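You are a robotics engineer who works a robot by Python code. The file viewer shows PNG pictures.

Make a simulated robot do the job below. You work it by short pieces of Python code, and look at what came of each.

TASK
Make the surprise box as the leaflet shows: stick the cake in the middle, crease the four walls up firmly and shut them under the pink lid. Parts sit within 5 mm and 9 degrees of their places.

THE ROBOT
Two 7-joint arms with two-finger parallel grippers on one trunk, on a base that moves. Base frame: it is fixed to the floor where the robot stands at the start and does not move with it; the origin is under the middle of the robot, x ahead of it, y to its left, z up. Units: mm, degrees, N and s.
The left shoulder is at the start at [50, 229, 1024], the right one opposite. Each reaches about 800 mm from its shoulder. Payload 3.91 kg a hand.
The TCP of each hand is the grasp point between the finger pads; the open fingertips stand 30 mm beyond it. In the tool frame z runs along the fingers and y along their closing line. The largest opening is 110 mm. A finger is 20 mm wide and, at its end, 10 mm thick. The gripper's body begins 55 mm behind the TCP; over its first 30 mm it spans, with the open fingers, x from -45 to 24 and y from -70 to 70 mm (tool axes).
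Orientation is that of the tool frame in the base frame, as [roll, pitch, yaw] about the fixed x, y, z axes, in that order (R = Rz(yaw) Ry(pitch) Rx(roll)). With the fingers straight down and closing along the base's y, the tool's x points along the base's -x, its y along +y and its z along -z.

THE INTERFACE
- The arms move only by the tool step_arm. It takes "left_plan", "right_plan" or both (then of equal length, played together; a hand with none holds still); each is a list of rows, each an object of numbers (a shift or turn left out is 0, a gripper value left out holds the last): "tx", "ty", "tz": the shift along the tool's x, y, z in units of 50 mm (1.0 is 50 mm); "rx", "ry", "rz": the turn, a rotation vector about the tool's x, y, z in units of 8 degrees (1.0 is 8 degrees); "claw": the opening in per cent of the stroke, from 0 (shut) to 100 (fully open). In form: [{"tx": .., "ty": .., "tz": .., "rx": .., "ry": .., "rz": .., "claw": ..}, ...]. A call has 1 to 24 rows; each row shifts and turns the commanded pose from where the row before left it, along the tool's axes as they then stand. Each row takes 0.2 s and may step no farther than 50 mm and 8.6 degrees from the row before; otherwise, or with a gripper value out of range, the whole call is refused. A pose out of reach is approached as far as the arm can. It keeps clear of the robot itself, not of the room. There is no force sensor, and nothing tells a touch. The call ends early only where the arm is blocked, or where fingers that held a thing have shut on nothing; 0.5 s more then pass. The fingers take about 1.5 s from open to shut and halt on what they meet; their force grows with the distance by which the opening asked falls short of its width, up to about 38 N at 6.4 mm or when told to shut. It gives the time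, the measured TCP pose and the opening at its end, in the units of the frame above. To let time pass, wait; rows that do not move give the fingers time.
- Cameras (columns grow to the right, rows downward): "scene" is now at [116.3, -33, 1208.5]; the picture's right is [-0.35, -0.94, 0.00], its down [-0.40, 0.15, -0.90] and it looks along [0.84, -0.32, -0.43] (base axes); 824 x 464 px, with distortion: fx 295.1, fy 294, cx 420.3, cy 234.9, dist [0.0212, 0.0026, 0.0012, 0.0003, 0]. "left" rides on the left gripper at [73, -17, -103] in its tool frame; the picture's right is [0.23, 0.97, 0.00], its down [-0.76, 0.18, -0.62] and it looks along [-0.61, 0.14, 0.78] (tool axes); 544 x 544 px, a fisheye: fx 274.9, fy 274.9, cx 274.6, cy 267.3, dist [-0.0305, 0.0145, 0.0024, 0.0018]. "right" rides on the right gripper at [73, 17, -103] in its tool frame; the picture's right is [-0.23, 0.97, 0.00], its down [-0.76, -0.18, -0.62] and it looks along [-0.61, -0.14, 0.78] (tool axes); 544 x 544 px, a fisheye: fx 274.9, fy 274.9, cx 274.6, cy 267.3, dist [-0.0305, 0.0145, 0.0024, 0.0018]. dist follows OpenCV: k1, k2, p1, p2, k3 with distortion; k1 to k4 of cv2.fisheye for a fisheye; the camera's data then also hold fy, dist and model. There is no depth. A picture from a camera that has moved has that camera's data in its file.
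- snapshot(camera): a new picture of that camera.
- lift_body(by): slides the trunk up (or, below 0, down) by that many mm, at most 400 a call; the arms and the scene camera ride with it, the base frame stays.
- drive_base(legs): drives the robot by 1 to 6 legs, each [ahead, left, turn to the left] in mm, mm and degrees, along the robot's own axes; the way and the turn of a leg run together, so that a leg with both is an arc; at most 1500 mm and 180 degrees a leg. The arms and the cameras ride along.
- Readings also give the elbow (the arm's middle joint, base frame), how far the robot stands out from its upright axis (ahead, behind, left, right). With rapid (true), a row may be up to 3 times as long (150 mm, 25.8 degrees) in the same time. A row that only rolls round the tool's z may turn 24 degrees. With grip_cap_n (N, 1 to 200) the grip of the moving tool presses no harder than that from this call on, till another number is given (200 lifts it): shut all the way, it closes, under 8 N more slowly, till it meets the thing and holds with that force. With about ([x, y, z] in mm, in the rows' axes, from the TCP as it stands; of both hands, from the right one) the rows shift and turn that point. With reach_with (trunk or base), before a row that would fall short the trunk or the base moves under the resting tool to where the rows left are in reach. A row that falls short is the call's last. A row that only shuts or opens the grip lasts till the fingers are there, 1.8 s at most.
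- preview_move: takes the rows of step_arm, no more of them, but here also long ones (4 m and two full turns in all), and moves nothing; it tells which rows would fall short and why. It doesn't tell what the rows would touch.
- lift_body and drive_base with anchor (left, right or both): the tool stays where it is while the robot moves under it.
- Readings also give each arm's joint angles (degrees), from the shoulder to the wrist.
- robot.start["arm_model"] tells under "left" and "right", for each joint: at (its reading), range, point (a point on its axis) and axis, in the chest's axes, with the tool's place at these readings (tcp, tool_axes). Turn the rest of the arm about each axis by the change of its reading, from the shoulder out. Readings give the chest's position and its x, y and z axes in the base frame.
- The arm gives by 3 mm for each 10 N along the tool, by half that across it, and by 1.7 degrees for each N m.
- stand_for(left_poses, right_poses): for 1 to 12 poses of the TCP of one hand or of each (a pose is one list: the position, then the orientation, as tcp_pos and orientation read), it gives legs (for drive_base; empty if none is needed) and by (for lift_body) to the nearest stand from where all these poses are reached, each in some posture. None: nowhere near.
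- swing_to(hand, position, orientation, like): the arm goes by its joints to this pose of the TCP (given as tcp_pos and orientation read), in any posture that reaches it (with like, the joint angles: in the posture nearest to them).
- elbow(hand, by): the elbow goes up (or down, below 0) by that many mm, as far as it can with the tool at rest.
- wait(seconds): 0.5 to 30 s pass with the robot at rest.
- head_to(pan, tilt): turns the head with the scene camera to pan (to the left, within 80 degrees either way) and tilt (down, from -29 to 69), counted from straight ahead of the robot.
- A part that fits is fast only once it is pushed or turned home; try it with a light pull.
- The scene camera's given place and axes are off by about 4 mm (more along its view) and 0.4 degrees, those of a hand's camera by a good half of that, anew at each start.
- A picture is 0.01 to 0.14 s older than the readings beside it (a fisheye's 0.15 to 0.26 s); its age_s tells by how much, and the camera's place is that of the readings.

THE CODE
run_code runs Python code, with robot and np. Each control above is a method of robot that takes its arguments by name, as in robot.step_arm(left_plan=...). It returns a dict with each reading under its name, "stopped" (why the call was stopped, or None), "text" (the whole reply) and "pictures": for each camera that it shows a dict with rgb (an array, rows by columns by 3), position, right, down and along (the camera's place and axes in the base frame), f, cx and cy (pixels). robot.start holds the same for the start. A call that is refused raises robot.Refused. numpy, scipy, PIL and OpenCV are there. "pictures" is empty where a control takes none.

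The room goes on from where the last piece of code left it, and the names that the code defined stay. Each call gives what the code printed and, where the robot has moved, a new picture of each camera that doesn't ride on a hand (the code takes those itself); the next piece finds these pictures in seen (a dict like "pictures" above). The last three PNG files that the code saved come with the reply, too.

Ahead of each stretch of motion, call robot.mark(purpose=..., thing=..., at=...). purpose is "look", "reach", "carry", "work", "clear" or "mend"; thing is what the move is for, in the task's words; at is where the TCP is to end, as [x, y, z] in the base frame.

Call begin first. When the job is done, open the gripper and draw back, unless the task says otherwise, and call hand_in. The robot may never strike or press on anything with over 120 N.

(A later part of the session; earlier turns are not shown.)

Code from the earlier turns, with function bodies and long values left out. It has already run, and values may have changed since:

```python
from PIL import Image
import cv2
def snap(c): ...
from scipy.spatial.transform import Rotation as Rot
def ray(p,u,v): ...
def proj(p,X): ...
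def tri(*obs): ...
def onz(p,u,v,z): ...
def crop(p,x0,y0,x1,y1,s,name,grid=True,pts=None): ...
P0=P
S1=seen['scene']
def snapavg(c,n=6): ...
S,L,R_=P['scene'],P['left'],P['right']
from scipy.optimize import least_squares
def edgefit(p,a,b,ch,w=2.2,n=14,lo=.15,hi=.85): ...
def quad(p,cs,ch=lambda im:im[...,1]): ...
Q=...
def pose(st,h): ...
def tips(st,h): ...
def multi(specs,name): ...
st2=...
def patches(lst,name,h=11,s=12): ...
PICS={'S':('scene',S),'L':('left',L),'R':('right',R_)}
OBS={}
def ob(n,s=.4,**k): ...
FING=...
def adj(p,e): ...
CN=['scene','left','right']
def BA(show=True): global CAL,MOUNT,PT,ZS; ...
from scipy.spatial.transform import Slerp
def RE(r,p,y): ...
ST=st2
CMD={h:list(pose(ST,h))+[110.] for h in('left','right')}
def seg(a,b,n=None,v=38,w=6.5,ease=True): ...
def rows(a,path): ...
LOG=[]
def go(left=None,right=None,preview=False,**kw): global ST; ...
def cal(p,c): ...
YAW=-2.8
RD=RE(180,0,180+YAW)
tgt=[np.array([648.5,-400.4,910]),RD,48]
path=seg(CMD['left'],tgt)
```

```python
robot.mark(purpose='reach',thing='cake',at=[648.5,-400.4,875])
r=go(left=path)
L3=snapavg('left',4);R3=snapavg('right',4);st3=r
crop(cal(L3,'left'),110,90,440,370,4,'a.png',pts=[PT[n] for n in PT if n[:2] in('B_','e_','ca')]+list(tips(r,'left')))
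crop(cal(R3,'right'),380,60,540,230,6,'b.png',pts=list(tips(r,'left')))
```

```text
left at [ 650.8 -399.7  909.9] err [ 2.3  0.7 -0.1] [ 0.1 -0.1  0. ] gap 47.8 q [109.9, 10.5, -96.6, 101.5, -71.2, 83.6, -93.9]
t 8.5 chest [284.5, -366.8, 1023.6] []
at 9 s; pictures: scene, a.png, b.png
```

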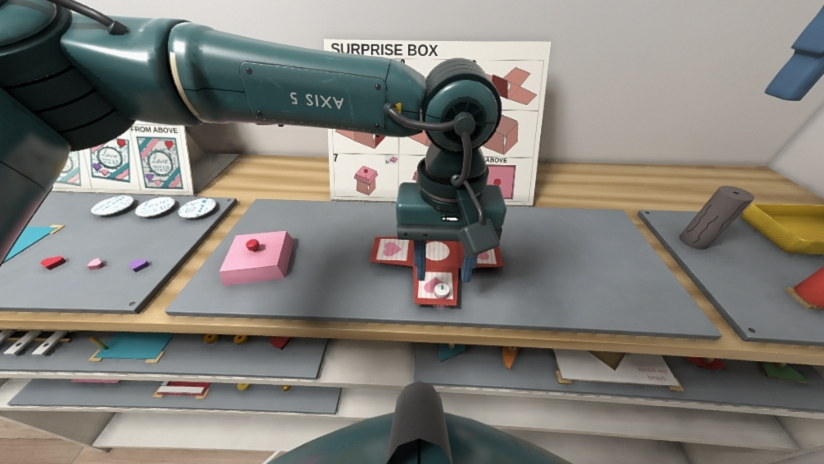

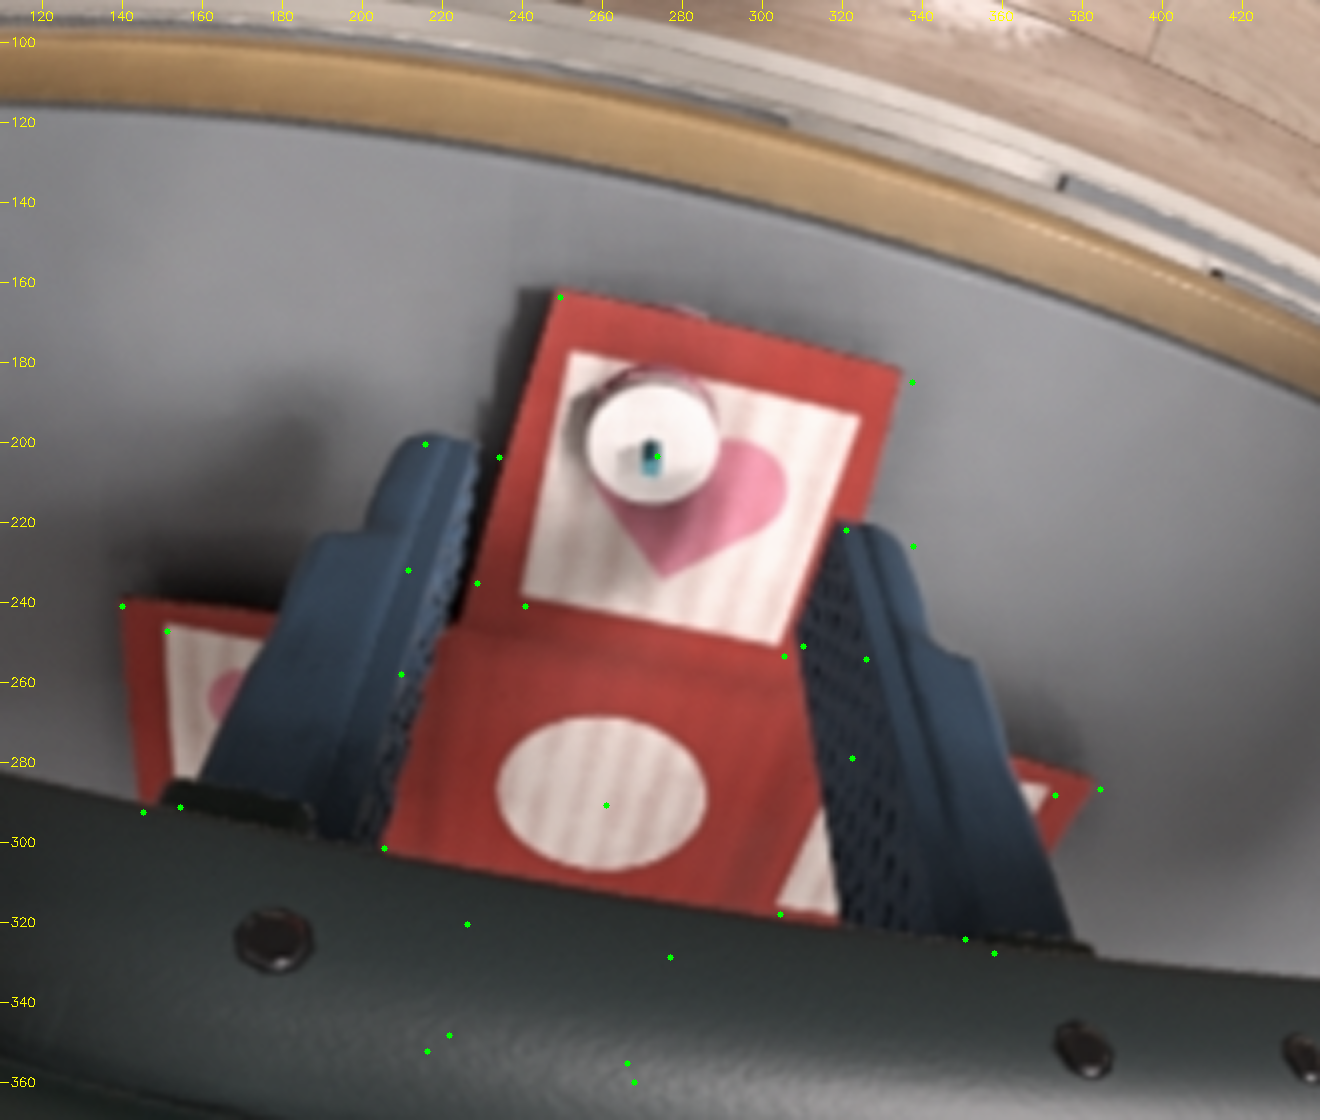

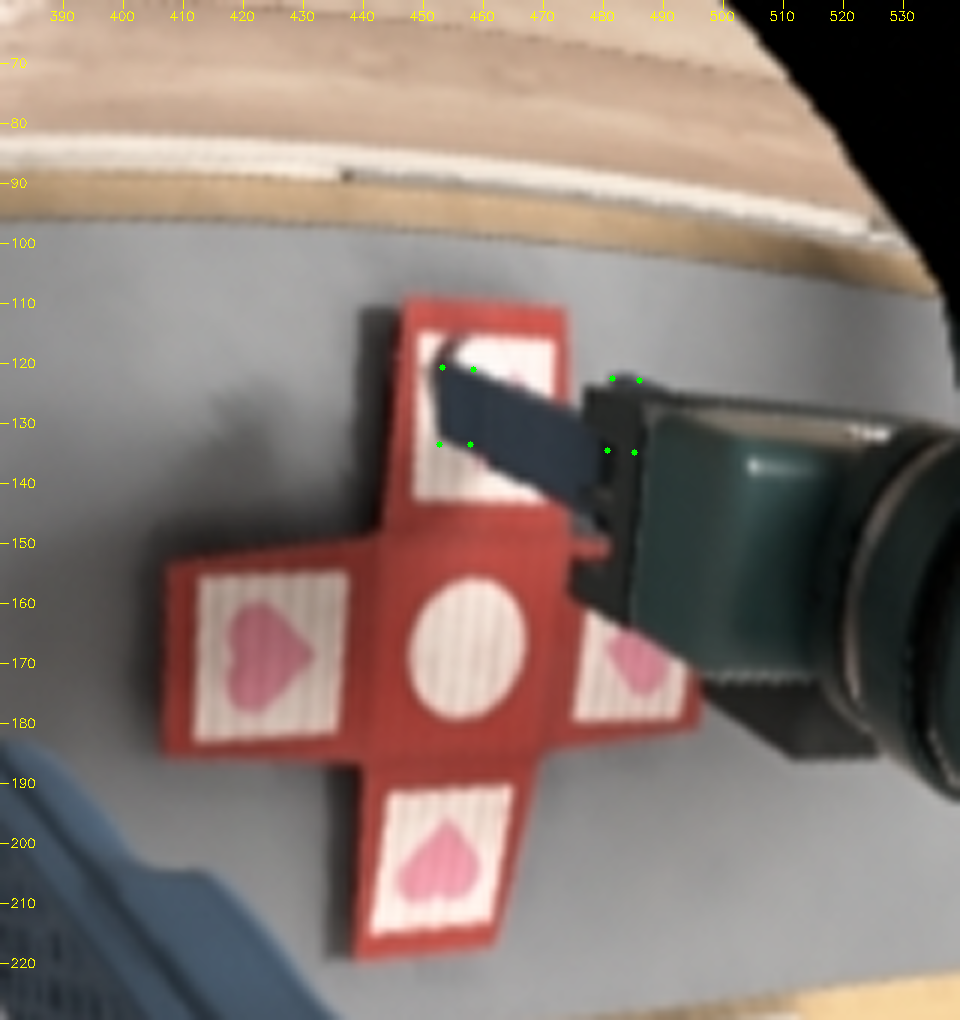

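```python
PICS['L3']=('left',L3)
t,Rm=pose(st3,'left');print(Rm.T@(L3['position']-t),Rm.T@L3['along'],L3['position'],R3['position'],R_['position'])
ob('B_near2',L3=(239.5,238.3));ob('B_near3',L3=(304,251));ob('B_right1',L3=(150.7,245.3));ob('B_left0',L3=(371.7,286));ob('B_left2',L3=(303.2,315.7))
ob('e_nr',.6,L3=(248.3,161.3));ob('e_nl',.6,L3=(335.3,182));ob('e_rn',.6,L3=(139.5,238.5));ob('e_ln',.6,L3=(383.3,284))
ob('cake',L3=(272.5,200.9))
ob('B_near0',L3=(324.7,193.3),S=(417.5,297),L=(294,140.5),R=(472.3,116));ob('B_near1',L3=(252,177),S=(452.7,298.5),L=(261,132),R=(449.3,114.7))
BA()
q=CAL['L3'];print('dia',np.linalg.norm(onz(q,256,200.5,PT['cake'][2])-onz(q,289.2,200.5,PT['cake'][2])))
print('lower tier edge',onz(CAL['S'],441,308.7,830),onz(q,282,166,830))
```

```text
[  73.17715399  -18.82415208 -104.36089034] [-0.60415798  0.14188248  0.78410447] [ 576.6 -415.1 1014.1] [ 559.4 -682.2 1243.2] [ 559.5 -682.2 1243.1]
rms 0.43671614967563216 {'M_': np.float64(829.0044655458636), 'B_': np.float64(842.3611715627094), 'T_': np.float64(854.7694054456355)}
{'scene': array([ 0.98,  2.29, -4.15, -0.16,  0.15, -0.17]), 'left': array([ 1.96, -2.3 ,  2.18,  0.15, -0.03, -0.15]), 'right': array([ 0.76,  0.62,  1.76, -0.29, -0.03,  0.08])}
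fing [ 0.2 -0.7  0.6  0.5 -0.3 -1.4 -1.3 -0.   0.  -0.3  0.8  0.6 -0.3 -1.3
 -0.4  0.5  0.6 -1.1 -1.6 -0.9 -1.  -1.2]
B_near2 [ 686.4 -418.2  842.2]
B_near3 [ 688.6 -369.1  842.4]
B_right0 [ 706.1 -440.4  842.4]
B_right1 [ 703.9 -489.2  842.4]
B_right2 [ 753.  -491.5  842.4]
B_right3 [ 755.3 -443.   842.4]
B_far0 [ 779.9 -373.6  842.4]
B_far1 [ 777.4 -422.9  842.3]
B_far2 [ 825.8 -425.4  842.3]
B_far3 [ 828.5 -376.3  842.3]
B_left0 [ 713.3 -300.7  842.3]
B_left1 [ 710.8 -348.9  842.4]
B_left2 [ 760.1 -351.4  842.3]
B_left3 [ 762.5 -303.2  842.3]
B_c [ 732.8 -396.1  842.3]
e_nl [ 630.4 -361.7  842.7]
e_nr [ 627.2 -419.8  843.2]
e_rn [ 699.5 -499.2  841.7]
e_rf [ 757.7 -502.   841.5]
e_ln [ 709.2 -290.8  842.7]
e_lf [ 766.6 -293.3  842.4]
e_fl [ 838.7 -372.6  841.9]
e_fr [ 835.7 -431.1  842.2]
M_nr [ 593.4 -756.4  829. ]
M_fr [ 861.7 -770.6  829. ]
M_nl [630.3 -20.  829. ]
s1 [ 601.6 -798.4  830.2]
s2 [ 852.  -811.4  829. ]
s3 [645.5  35.4 825.9]
leaf_bl [ 906.4 -182.2  822.3]
leaf_br [ 883.7 -602.   823.3]
cake [ 648.3 -400.5  851.6]
T_nl [678.8 -79.7 854.8]
T_nr [ 690.9 -158.2  854.8]
T_fr [ 769.4 -145.6  854.7]
T_fl [757.9 -66.8 854.7]
M_lidnr [ 687.1 -162.6  829. ]
M_lidnl [673.8 -76.2 829. ]
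knob [ 723.5 -113.   870.1]
B_near0 [ 639.9 -366.6  842.5]
B_near1 [ 637.7 -415.9  842.5]
dia 21.144266362302517
lower tier edge [ 630.2 -399.8  830. ] [ 630.6 -397.3  830. ]
at 9 s; pictures: none, as the robot has not moved
```

```python
CMD['left'][0]=CMD['left'][0]+[1.1,.4,0]
r=go(left=seg(CMD['left'],[np.array([648.3,-400.5,874.3]),RD,48],3))
r=go(left=[[CMD['left'][0],RD,0]],grip_cap_n=10)
L4=snapavg('left',3);st4=r
crop(cal(L4,'left'),170,120,390,320,5,'a.png')
crop(snap('scene'),390,240,490,330,9,'b.png')
```

```text
left at [ 649.7 -402.   876.3] err [ 1.4 -1.5  2. ] [-0.  -0.1  0. ] gap 47.8 q [106.8, 10.0, -99.3, 102.8, -75.0, 80.5, -92.4]
t 9.5 chest [284.5, -366.9, 1023.6] []
left at [ 649.5 -401.7  876.3] err [ 1.2 -1.2  2. ] [-0.  -0.1 -0. ] gap 19.9 q [106.8, 10.1, -99.3, 102.9, -75.1, 80.5, -92.4]
t 11.9 chest [284.5, -366.9, 1023.6] []
at 12 s; pictures: scene, a.png, b.png
```

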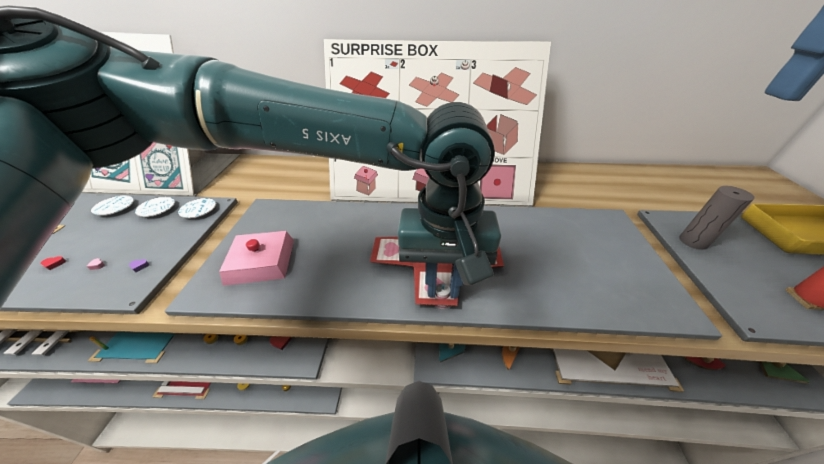

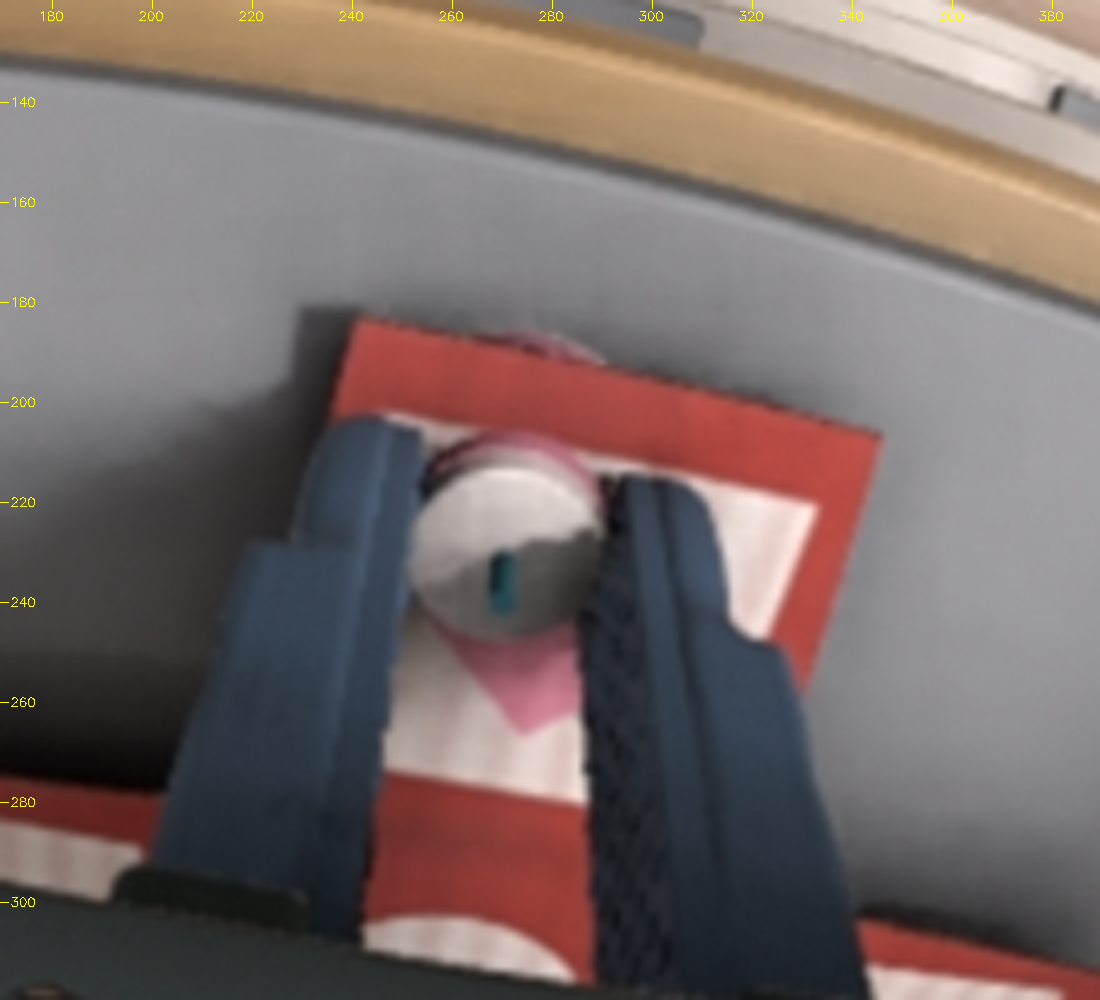

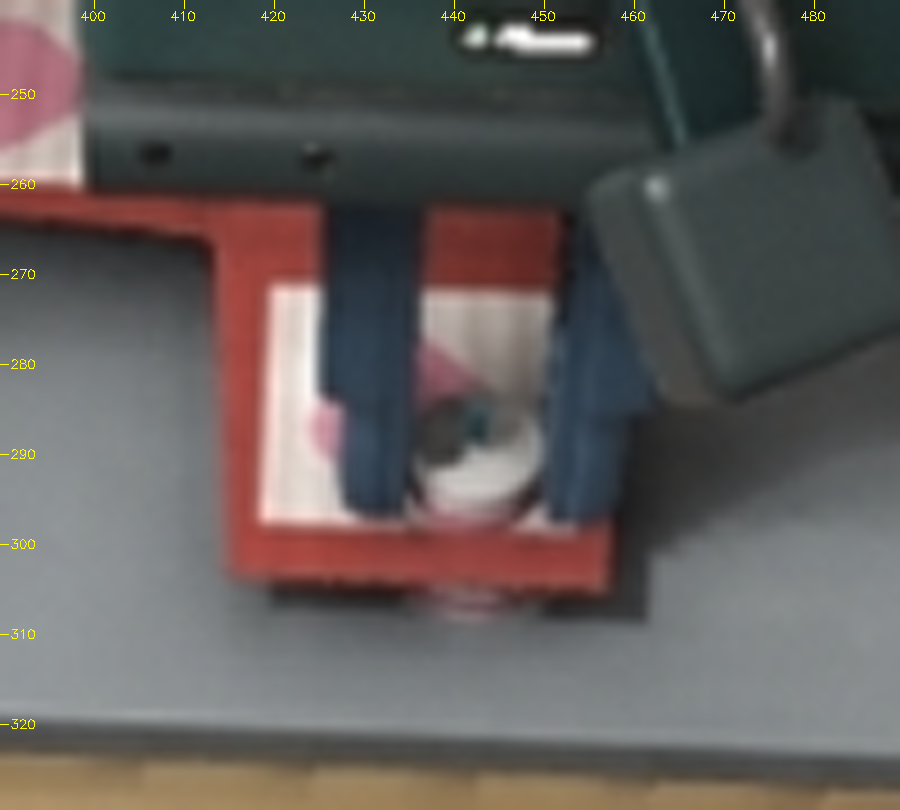

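```python
S4=snapavg('scene',6);R4=snapavg('right',6)
def diffim(a,b,x0,y0,x1,y1,s,name):
    d=np.clip(128+2*(b['rgb'].astype(float)-a['rgb']),0,255).astype(np.uint8);crop({'rgb':d},x0,y0,x1,y1,s,name)
diffim(S,S4,200,180,560,350,4,'a.png');diffim(R3,R4,380,80,520,240,6,'b.png')
```

```text
at 12 s; pictures: a.png, b.png
```

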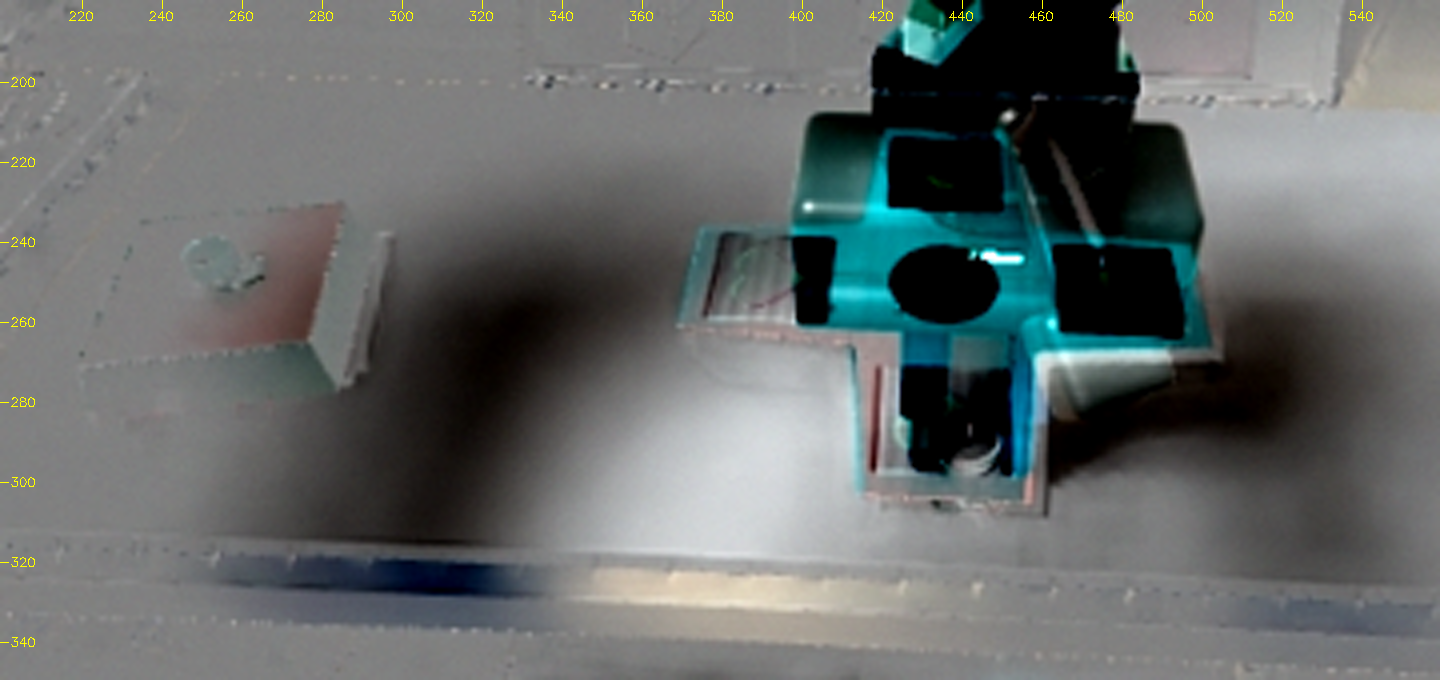

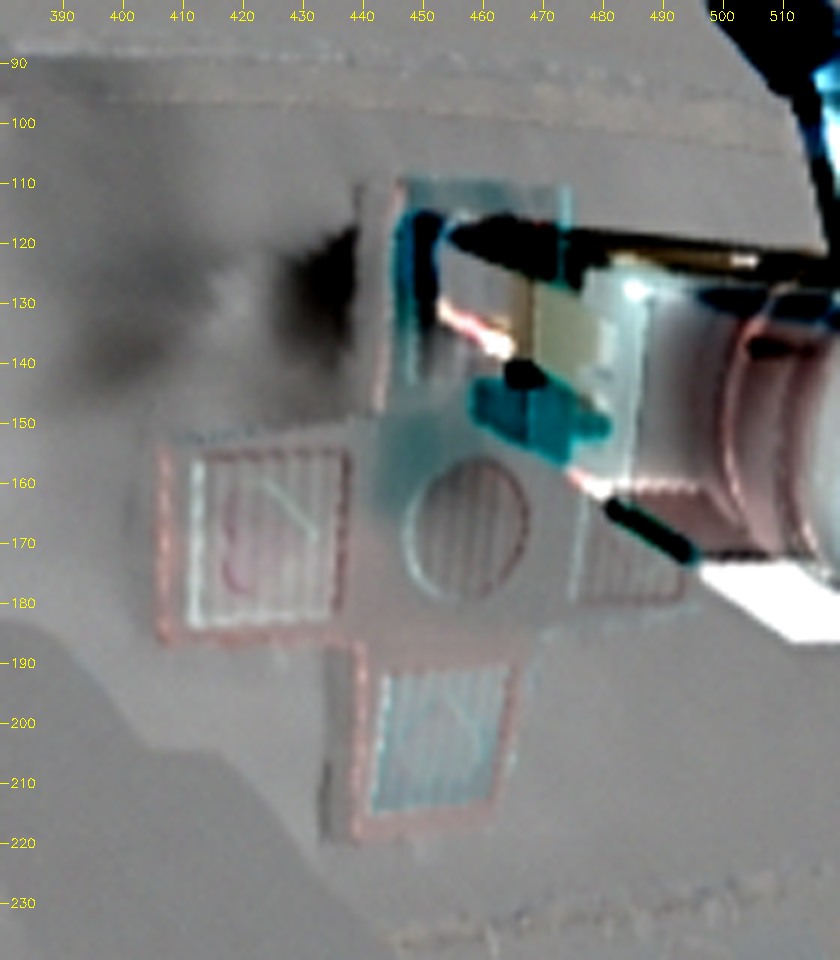

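```python
q=cal(L4,'left');t,Rm=pose(st4,'left');print(Rm.T@(L4['position']-t),L4['position'])
a,b=onz(q,241.3,183,842.8),onz(q,346.3,207,842.8);print(a,b,np.linalg.norm(a-b))
print(onz(q,333.5,220.7,842.5),onz(q,270.5,230.5,851.6))
print(tri((q,241.3,183),(cal(S4,'scene'),457.4,305.3)),tri((q,346.3,207),(cal(S4,'scene'),414.7,303.5)),tri((q,254.3,205.5),(cal(S4,'scene'),450.3,297.5)))
robot.mark(purpose='carry',thing='cake',at=[648.3,-400.5,879.3])
r=go(left=seg(CMD['left'],[CMD['left'][0]+[0,0,5],RD,0],2))
L5=snapavg('left',3);st5=r;S5=snapavg('scene',4);R5=snapavg('right',4)
multi([(L4,200,150,370,320,5),(L5,200,150,370,320,5)],'a.png')
diffim(S4,S5,340,220,540,330,7,'b.png');diffim(R4,R5,380,80,520,240,6,'c.png')
```

```text
[  72.66405729  -17.27898714 -102.5269788 ] [ 575.9 -415.4  978.7]
[ 627.6 -421.2  842.8] [ 630.4 -363.6  842.8] 57.66801539848581
[ 640.3 -368.1  842.5] [ 648.1 -402.3  851.6]
(array([ 628. , -421.4,  841.7]), [0.1, 0.1]) (array([ 630.9, -363.2,  841.7]), [0.1, 0.1]) (array([ 638.6, -412.5,  844.6]), [0.2, 0.2])
left at [ 648.5 -400.9  879.4] err [ 0.2 -0.4  0.1] [-0.  -0.1  0. ] gap 19.9 q [107.1, 10.1, -98.9, 102.8, -74.6, 80.9, -92.5]
t 12.6 chest [284.5, -366.9, 1023.6] []
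at 13 s; pictures: scene, a.png, b.png, c.png
```

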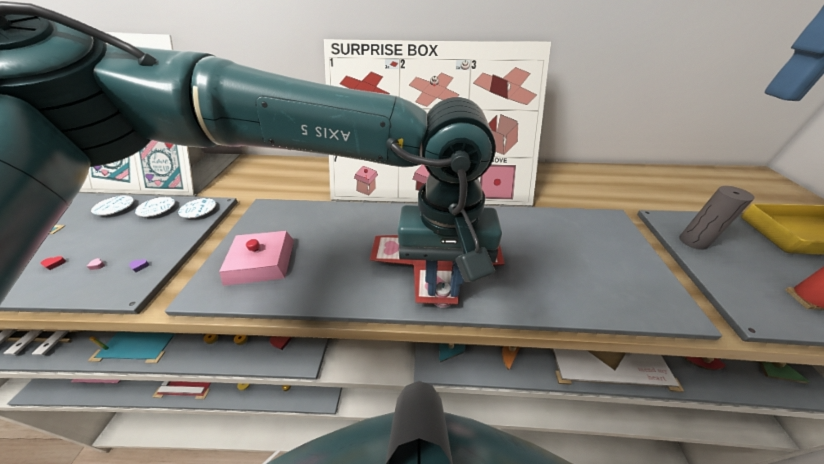

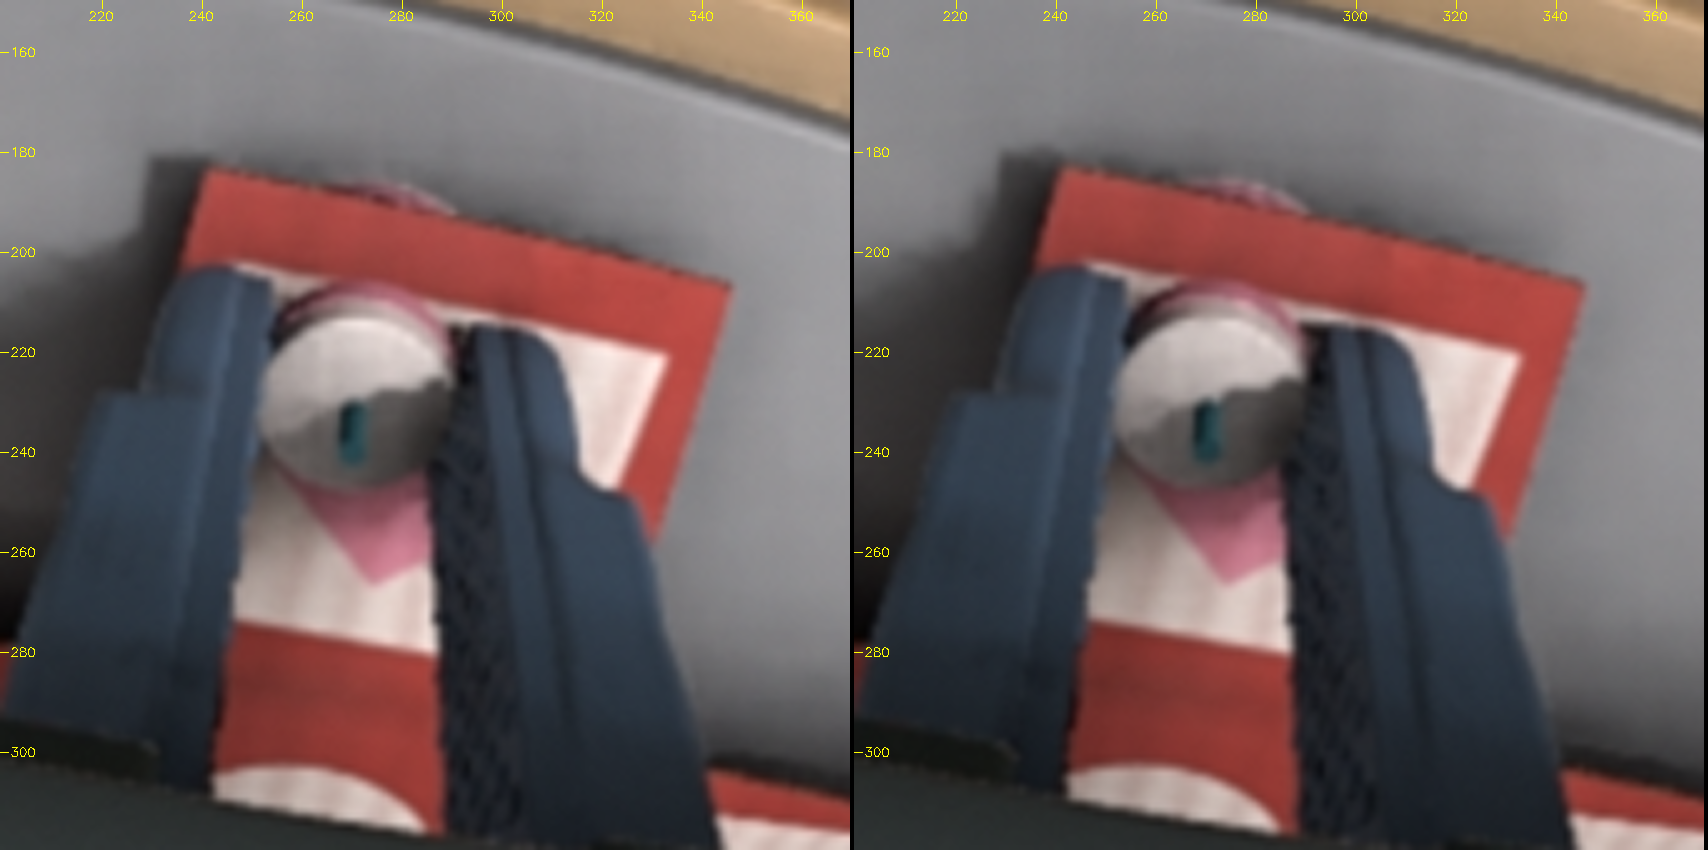

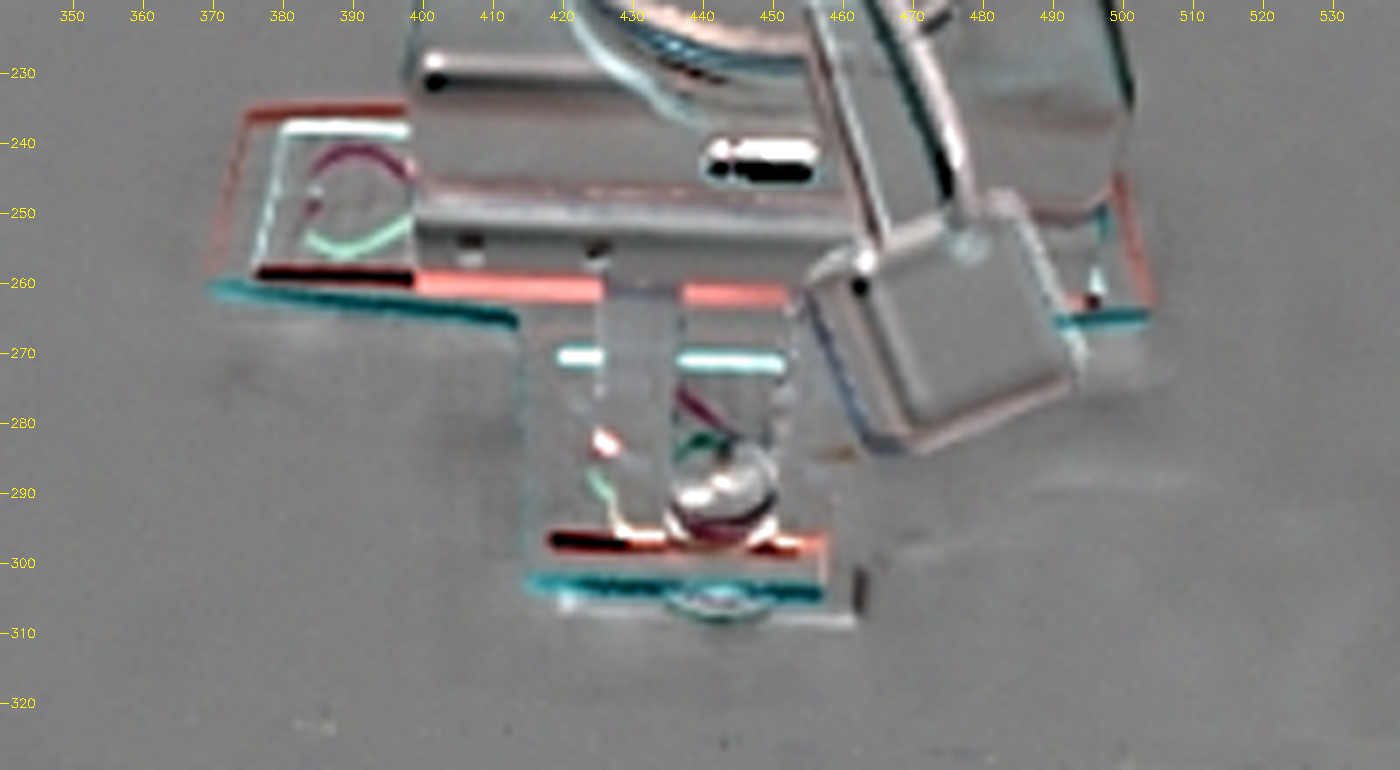

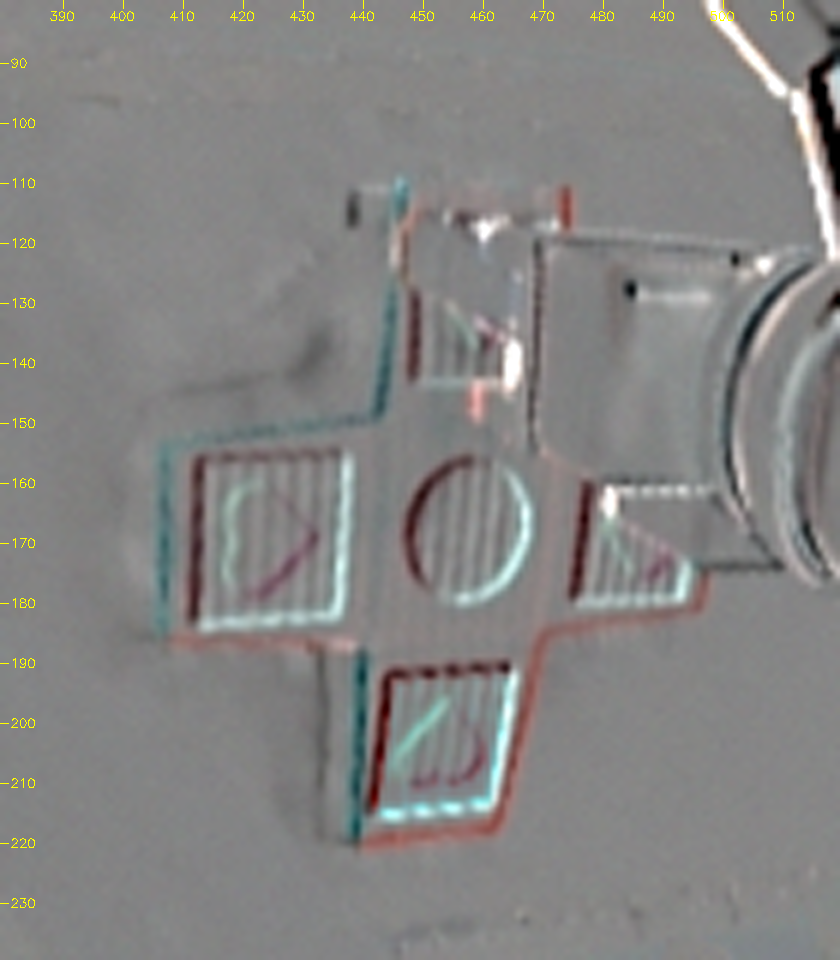

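```python
def gam(p,g=.55):
    q=dict(p);q['rgb']=(255*(p['rgb']/255.)**g).astype(np.uint8);return q
crop(gam(P0['scene']),420,222,510,272,18,'a.png')
crop(gam(S1),250,113,348,165,16,'b.png')
crop(S5,380,90,530,320,5,'c.png',pts=[pose(st5,'left')[0]+pose(st5,'left')[1]@np.array(v) for v in [(24,70,-55),(24,-70,-55),(24,70,-85),(24,-70,-85),(24,70,-110),(24,-70,-110),(73,-17,-103),(0,0,-190),(0,40,-190),(0,-40,-190)]])
```

```text
at 13 s; pictures: a.png, b.png, c.png
```

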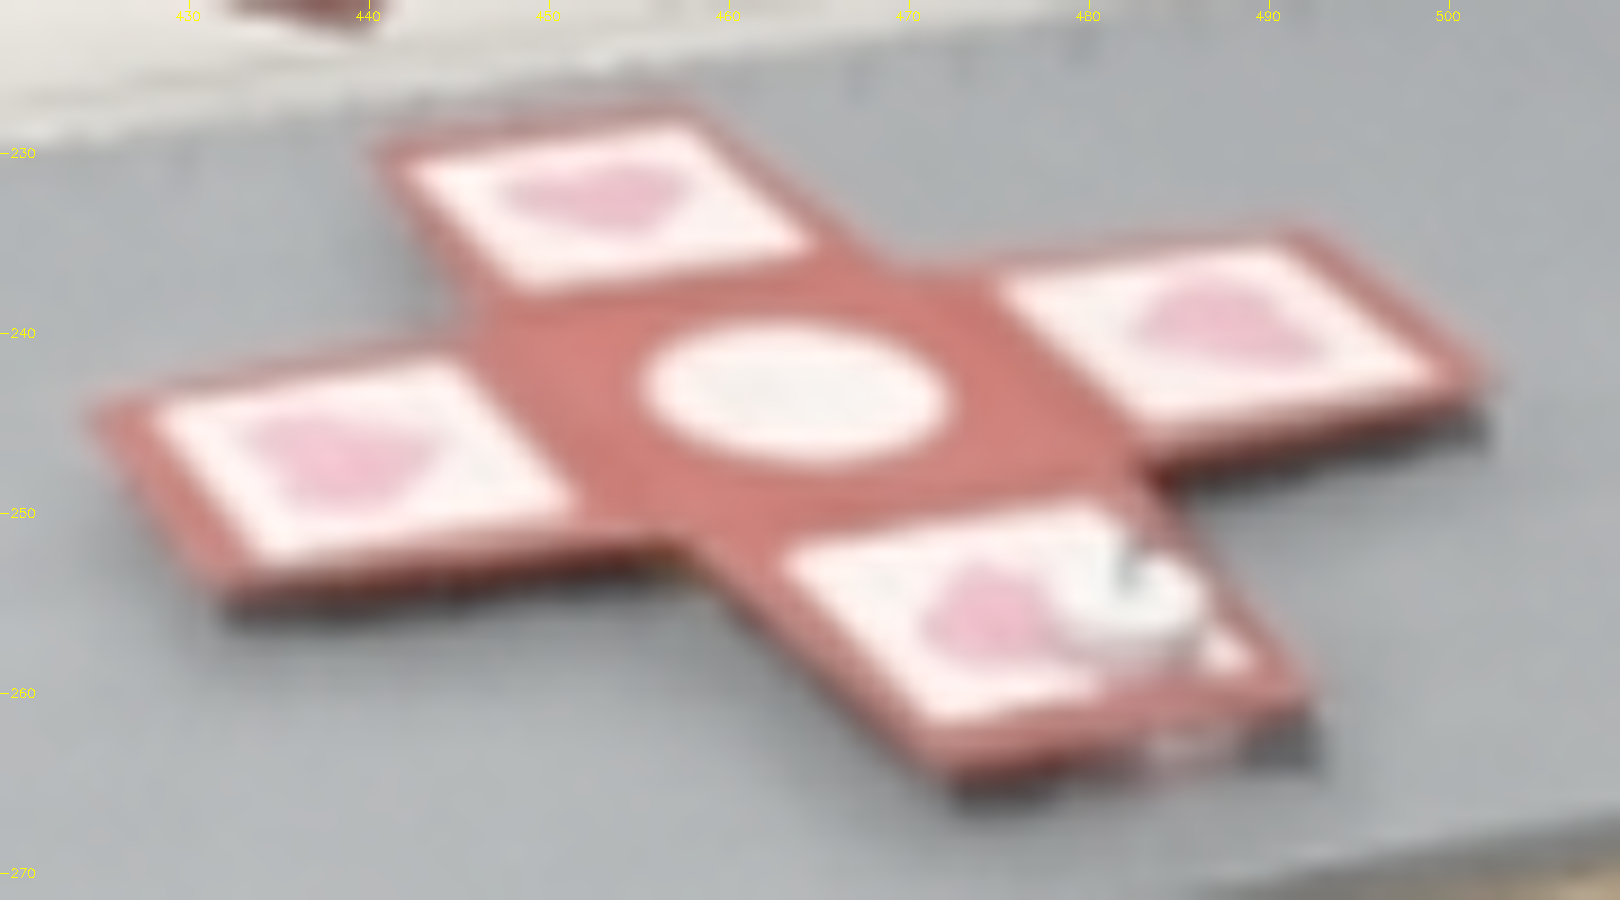

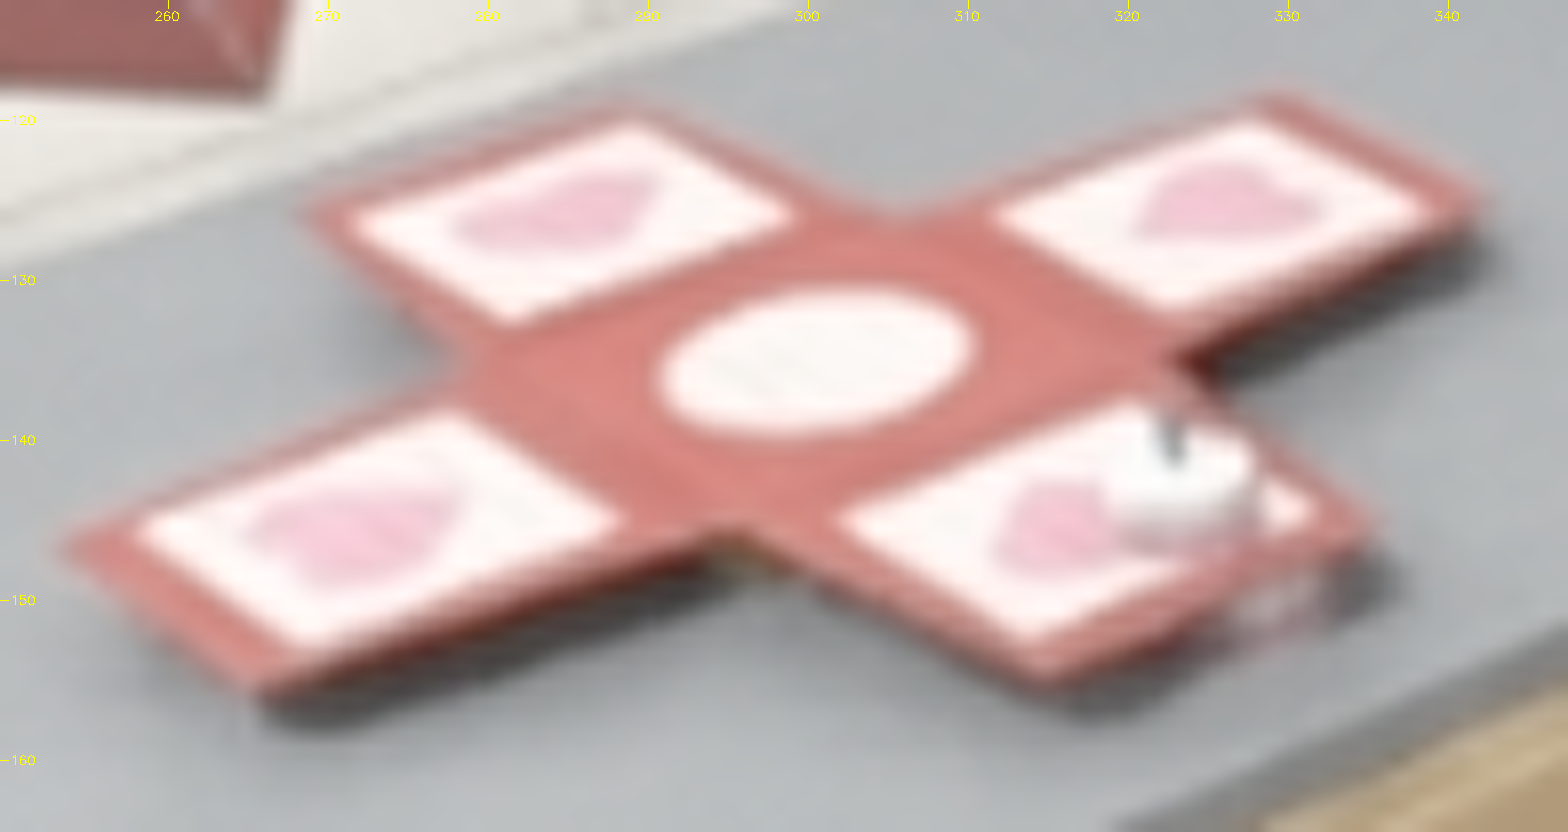

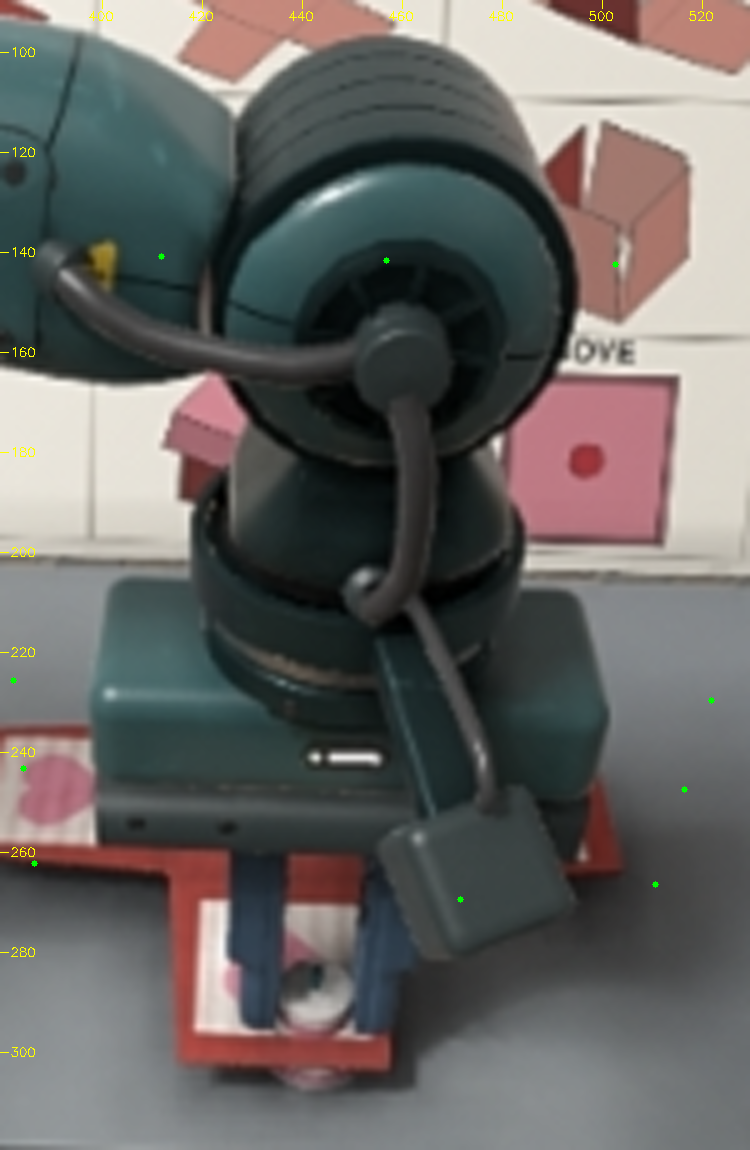

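```python
def hboxes(h,g):
    s=1 if h=='right' else -1;g=g/2
    B={'tip+':((-10,g,2),(10,g+10,30)),'tip-':((-10,-g-10,2),(10,-g,30)),'fin+':((-10,g,-55),(10,g+15,2)),'fin-':((-10,-g-15,-55),(10,-g,2)),
       'slide':((-15,-max(56,g+15),-70),(15,max(56,g+15),-55)),'body':((-45,-56,-102),(24,56,-55)),'wrist':((-35,-35,-150),(35,35,-100)),'joint':((-42,-42,-225),(42,42,-150)),
       'cam':((58,s*18-21,-130),(98,s*18+21,-88)),'brk':((24,s*12-12,-122),(60,s*12+12,-102))}
    return {k:(np.array(a,float),np.array(b,float)) for k,(a,b) in B.items()}
def boxpts(a,b,d=6):
    ax=[np.linspace(a[i],b[i],max(2,int((b[i]-a[i])/d)+1)) for i in range(3)]
    G=np.stack(np.meshgrid(*ax,indexing='ij'),-1).reshape(-1,3)
    return G[(np.isclose(G,a)|np.isclose(G,b)).sum(1)>=2]
def hpts(h,ps,keys=None,d=4): return np.vstack([boxpts(a,b,d) for k,(a,b) in hboxes(h,ps[2]).items() if keys is None or k in keys])@ps[1].T+ps[0]
def hdist(h,ps,X,skip=()):
    Y=(X-ps[0])@ps[1];out={}
    for k,(a,b) in hboxes(h,ps[2]).items():
        if k in skip: continue
        q=np.maximum(a-Y,Y-b);out[k]=float((np.linalg.norm(np.maximum(q,0),axis=1)+np.minimum(q.max(1),0)).min())
    k=min(out,key=out.get);return round(out[k],1),k
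def clear(pl,pr): return min(hdist('left',pl,hpts('right',pr))+('L',),hdist('right',pr,hpts('left',pl))+('R',))
def Rz(a): return Rot.from_euler('z',a,degrees=True).as_matrix()
def Rx(a): return Rot.from_euler('x',a,degrees=True).as_matrix()
def Ry(a): return Rot.from_euler('y',a,degrees=True).as_matrix()
R0=RE(180,0,180)
def at(pt,X,Rm,g): return [np.array(X,float)-Rm@np.array(pt,float),Rm,g]
Sc=CAL['S']
print('leaf',tri((Sc,324,39),(cal(P0['scene'],'scene'),358.5,139)),tri((Sc,551,41),(cal(P0['scene'],'scene'),481.5,134.5)),tri((Sc,497.2,182),(CAL['L'],175.5,269.5),(CAL['R'],396,267)),tri((Sc,364.5,89),(CAL['R'],520,324.5)))
pl=[CMD['left'][0]-[0,0,5],RD,20]
for th in (20,30,40):
  for yw in (0,15,30,45):
    Rm=Rz(yw)@Rx(th)@R0
    pr=at((0,-9,30),(742,-403,842),Rm,0)
    print(th,yw,clear(pl,pr),(pr[0]-Rm[:,2]*190).round(),robot.preview_move(right_plan=rows(CMD['right'],[pr]))['text'])
```

```text
leaf (array([1059.2, -190.3, 1080.7]), [0.1, 0.1]) (array([1041.8, -612.4, 1080.1]), [0.8, 0.8]) (array([ 911.9, -527.4,  861.6]), [1.5, 0.5, 1.0]) (array([1009.8, -263.3, 1009.8]), [1.7, 1.7])
20 0 (-23.4, 'wrist', 'L') [ 742. -470. 1052.] right hand would fall short: row 1 (row 1: joint 1, 2 at its end (1 is at the shoulder); short by 45.0 mm and 2.0 degrees; another posture of the arm reaches the last pose; with reach_with the robot looks for a place from which the rows are in reach)
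20 15 (-13.9, 'body', 'L') [ 759. -468. 1052.] right hand would fall short: row 1 (row 1: joint 1, 2 at its end (1 is at the shoulder); short by 55.0 mm and 3.0 degrees; another posture of the arm reaches the last pose; with reach_with the robot looks for a place from which the rows are in reach)
20 30 (-15.1, 'cam', 'R') [ 775. -461. 1052.] right hand would fall short: row 1 (row 1: joint 1, 2 at its end (1 is at the shoulder); short by 69.0 mm and 6.0 degrees; another posture of the arm reaches the last pose; with reach_with the robot looks for a place from which the rows are in reach)
20 45 (-5.2, 'cam', 'R') [ 789. -450. 1052.] right hand would fall short: row 1 (row 1: joint 1, 2 at its end (1 is at the shoulder); short by 83.0 mm and 9.0 degrees; another posture of the arm reaches the last pose; with reach_with the robot looks for a place from which the rows are in reach)
30 0 (-17.7, 'body', 'L') [ 742. -505. 1037.] right hand would fall short: row 1 (row 1: joint 1, 2 at its end (1 is at the shoulder); short by 10.0 mm and 1.0 degrees; another posture of the arm reaches the last pose; with reach_with the robot looks for a place from which the rows are in reach)
30 15 (-13.7, 'cam', 'R') [ 768. -502. 1037.] right hand would fall short: row 1 (row 1: joint 1, 2 at its end (1 is at the shoulder); short by 31.0 mm and 2.0 degrees; another posture of the arm reaches the last pose; with reach_with the robot looks for a place from which the rows are in reach)
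30 30 (-3.3, 'body', 'L') [ 793. -492. 1037.] right hand would fall short: row 1 (row 1: joint 1, 2 at its end (1 is at the shoulder); short by 54.0 mm and 6.0 degrees; another posture of the arm reaches the last pose; with reach_with the robot looks for a place from which the rows are in reach)
30 45 (14.5, 'cam', 'R') [ 814. -475. 1037.] right hand would fall short: row 1 (row 1: joint 1, 2 at its end (1 is at the shoulder); short by 79.0 mm and 10.0 degrees; another posture of the arm reaches the last pose; with reach_with the robot looks for a place from which the rows are in reach)
40 0 (-13.1, 'body', 'L') [ 742. -538. 1016.] every row is in reach
40 15 (-0.9, 'cam', 'R') [ 777. -533. 1016.] right hand would fall short: row 1 (row 1: joint 1, 2 at its end (1 is at the shoulder); short by 14.0 mm and 1.0 degrees; another posture of the arm reaches the last pose; with reach_with the robot looks for a place from which the rows are in reach)
40 30 (16.6, 'cam', 'R') [ 809. -519. 1016.] right hand would fall short: row 1 (row 1: joint 1, 2 at its end (1 is at the shoulder); short by 47.0 mm and 6.0 degrees; another posture of the arm reaches the last pose; with reach_with the robot looks for a place from which the rows are in reach)
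40 45 (36.2, 'body', 'L') [ 837. -498. 1016.] right hand would fall short: row 1 (row 1: joint 1, 2, 7 at its end (1 is at the shoulder); short by 82.0 mm and 13.0 degrees; another posture of the arm reaches the last pose; with reach_with the robot looks for a place from which the rows are in reach)
at 13 s; pictures: scene
```

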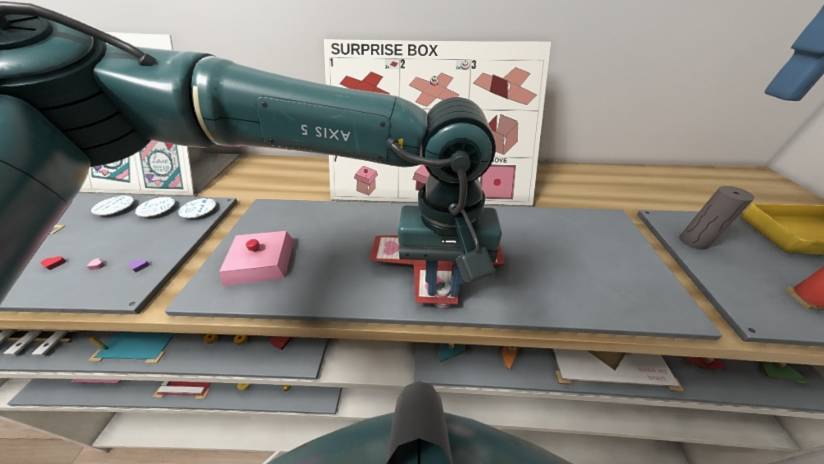

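```python
AM=robot.start['arm_model']
def fk(h,q,full=False):
    m=AM[h];Rm=np.eye(3);t=np.zeros(3);pts=[]
    for i in range(7):
        p=np.array(m['point'][i]);ax=np.array(m['axis'][i]);ax=ax/np.linalg.norm(ax)
        pts.append(Rm@p+t)
        Ri=Rot.from_rotvec(ax*np.radians(q[i]-m['at'][i])).as_matrix()
        t=t+Rm@(p-Ri@p);Rm=Rm@Ri
    C=np.array(ST['chest axes']).T;c=np.array(ST['chest position'])
    o=(C@(Rm@m['tcp']+t)+c,C@Rm@np.array(m['tool_axes']).T)
    return o+(np.array(pts)@C.T+c,) if full else o
print(fk('left',ST['left_joint angles']),fk('right',ST['right_joint angles']))
def ik(h,ps,q0):
    rg=np.array(AM[h]['range']);q0=np.array(q0,float)
    def f(q):
        p,Rm=fk(h,q);return np.concatenate([p-ps[0],3*np.degrees(Rot.from_matrix(Rm@ps[1].T).as_rotvec()),.03*(q-q0)])
    s=least_squares(f,np.clip(q0,rg[:,0]+.1,rg[:,1]-.1),bounds=(rg[:,0],rg[:,1]))
    return s.x.round(1),round(float(np.linalg.norm(s.fun[:6])),1),fk(h,s.x,True)[2][3].round()
R1=RE(180,0,0)
for th in (25,35,45):
  for yw in (-3,10,20):
    pr=at((0,9,30),(748,-403,842),Rz(yw)@Rx(th)@R1,0)
    print(th,yw,clear(pl,pr),hpts('right',pr,['body','cam','slide'])[:,2].min().round(),ik('right',pr,[70,40,-70,90,-40,70,20]))
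for X,th in (((640,-425,831),50),((705,-410,895),80),((728,-500,831),50),((822,-432,831),50),((775,-415,895),80)):
    pr=at((0,25,30),X,Rz(-3)@Rx(th)@R1,30);print(X,ik('right',pr,[70,40,-70,90,-40,70,20]))
```

```text
(array([ 648.59365286, -401.3002564 ,  879.05319907]), array([[-9.98763342e-01,  4.98539025e-02, -1.35800992e-03],
       [ 4.98531234e-02,  9.98764118e-01,  6.01898890e-04],
       [ 1.38631750e-03,  5.33395393e-04, -9.99998902e-01]])) (array([ 632.17880276, -698.73060063, 1139.25698523]), array([[-9.99995875e-01,  4.86658519e-03,  1.61758327e-04],
       [ 4.86653904e-03,  9.99995806e-01,  2.07795366e-04],
       [-1.60803960e-04,  2.08458519e-04, -1.00000007e+00]]))
25 -3 (9.5, 'body', 'L') 899.0 (array([ 89.4,  33.6, -85.3,  99.5, -80.5,  71.2,  67.5]), 0.0, array([ 602., -752., 1022.]))
25 10 (5.7, 'body', 'L') 899.0 (array([ 89.8,  31.7, -85.9,  94.5, -74.4,  74.3,  51. ]), 0.0, array([ 607., -743., 1024.]))
25 20 (4.3, 'body', 'L') 899.0 (array([ 89.8,  29.7, -85.9,  90.4, -70.9,  77.9,  39.1]), 0.0, array([ 612., -733., 1024.]))
35 -3 (9.5, 'body', 'L') 885.0 (array([ 84.4,  39. , -82.1, 102. , -77.8,  63.5,  62.3]), 0.0, array([ 585., -777., 1002.]))
35 10 (9.8, 'body', 'L') 885.0 (array([ 85.2,  36.1, -82.8,  95. , -69.3,  68.9,  44.7]), 0.0, array([ 594., -764., 1004.]))
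35 20 (11.5, 'body', 'L') 885.0 (array([ 85.3,  33.1, -82.6,  89.2, -65.1,  74.7,  32.7]), 0.0, array([ 603., -750., 1004.]))
45 -3 (9.5, 'body', 'L') 869.0 (array([ 79.5,  43.7, -80. , 103.4, -72.6,  55.5,  54.8]), 0.0, array([ 567., -797.,  984.]))
45 10 (14.0, 'body', 'L') 869.0 (array([ 80. ,  39.6, -79.7,  94.6, -62.9,  64.3,  37. ]), 0.0, array([ 581., -780.,  983.]))
45 20 (18.7, 'body', 'L') 869.0 (array([ 80.2,  35.6, -79.2,  87.3, -58.5,  72.5,  25.7]), 0.0, array([ 593., -761.,  983.]))
(640, -425, 831) (array([ 69.9,  57.7, -74.2, 128.6, -80.4,  48.5,  65.3]), 0.1, array([ 505., -849.,  966.]))
(705, -410, 895) (array([ 59.4,  57. , -65.2, 113.7, -38.8,  37.8,  21.8]), 0.0, array([ 495., -847.,  937.]))
(728, -500, 831) (array([ 72.9,  59.9, -74.5, 107.8, -61.4,  57. ,  39. ]), 0.0, array([ 499., -855.,  978.]))
(822, -432, 831) (array([ 79.1,  38.8, -79.1,  83.5, -60.7,  58.6,  36.2]), 0.0, array([ 583., -776.,  979.]))
(775, -415, 895) (array([ 62.2,  48.1, -63.6,  96.4, -37.9,  47.1,  19. ]), 0.0, array([ 532., -816.,  929.]))
at 13 s; pictures: none, as the robot has not moved
```

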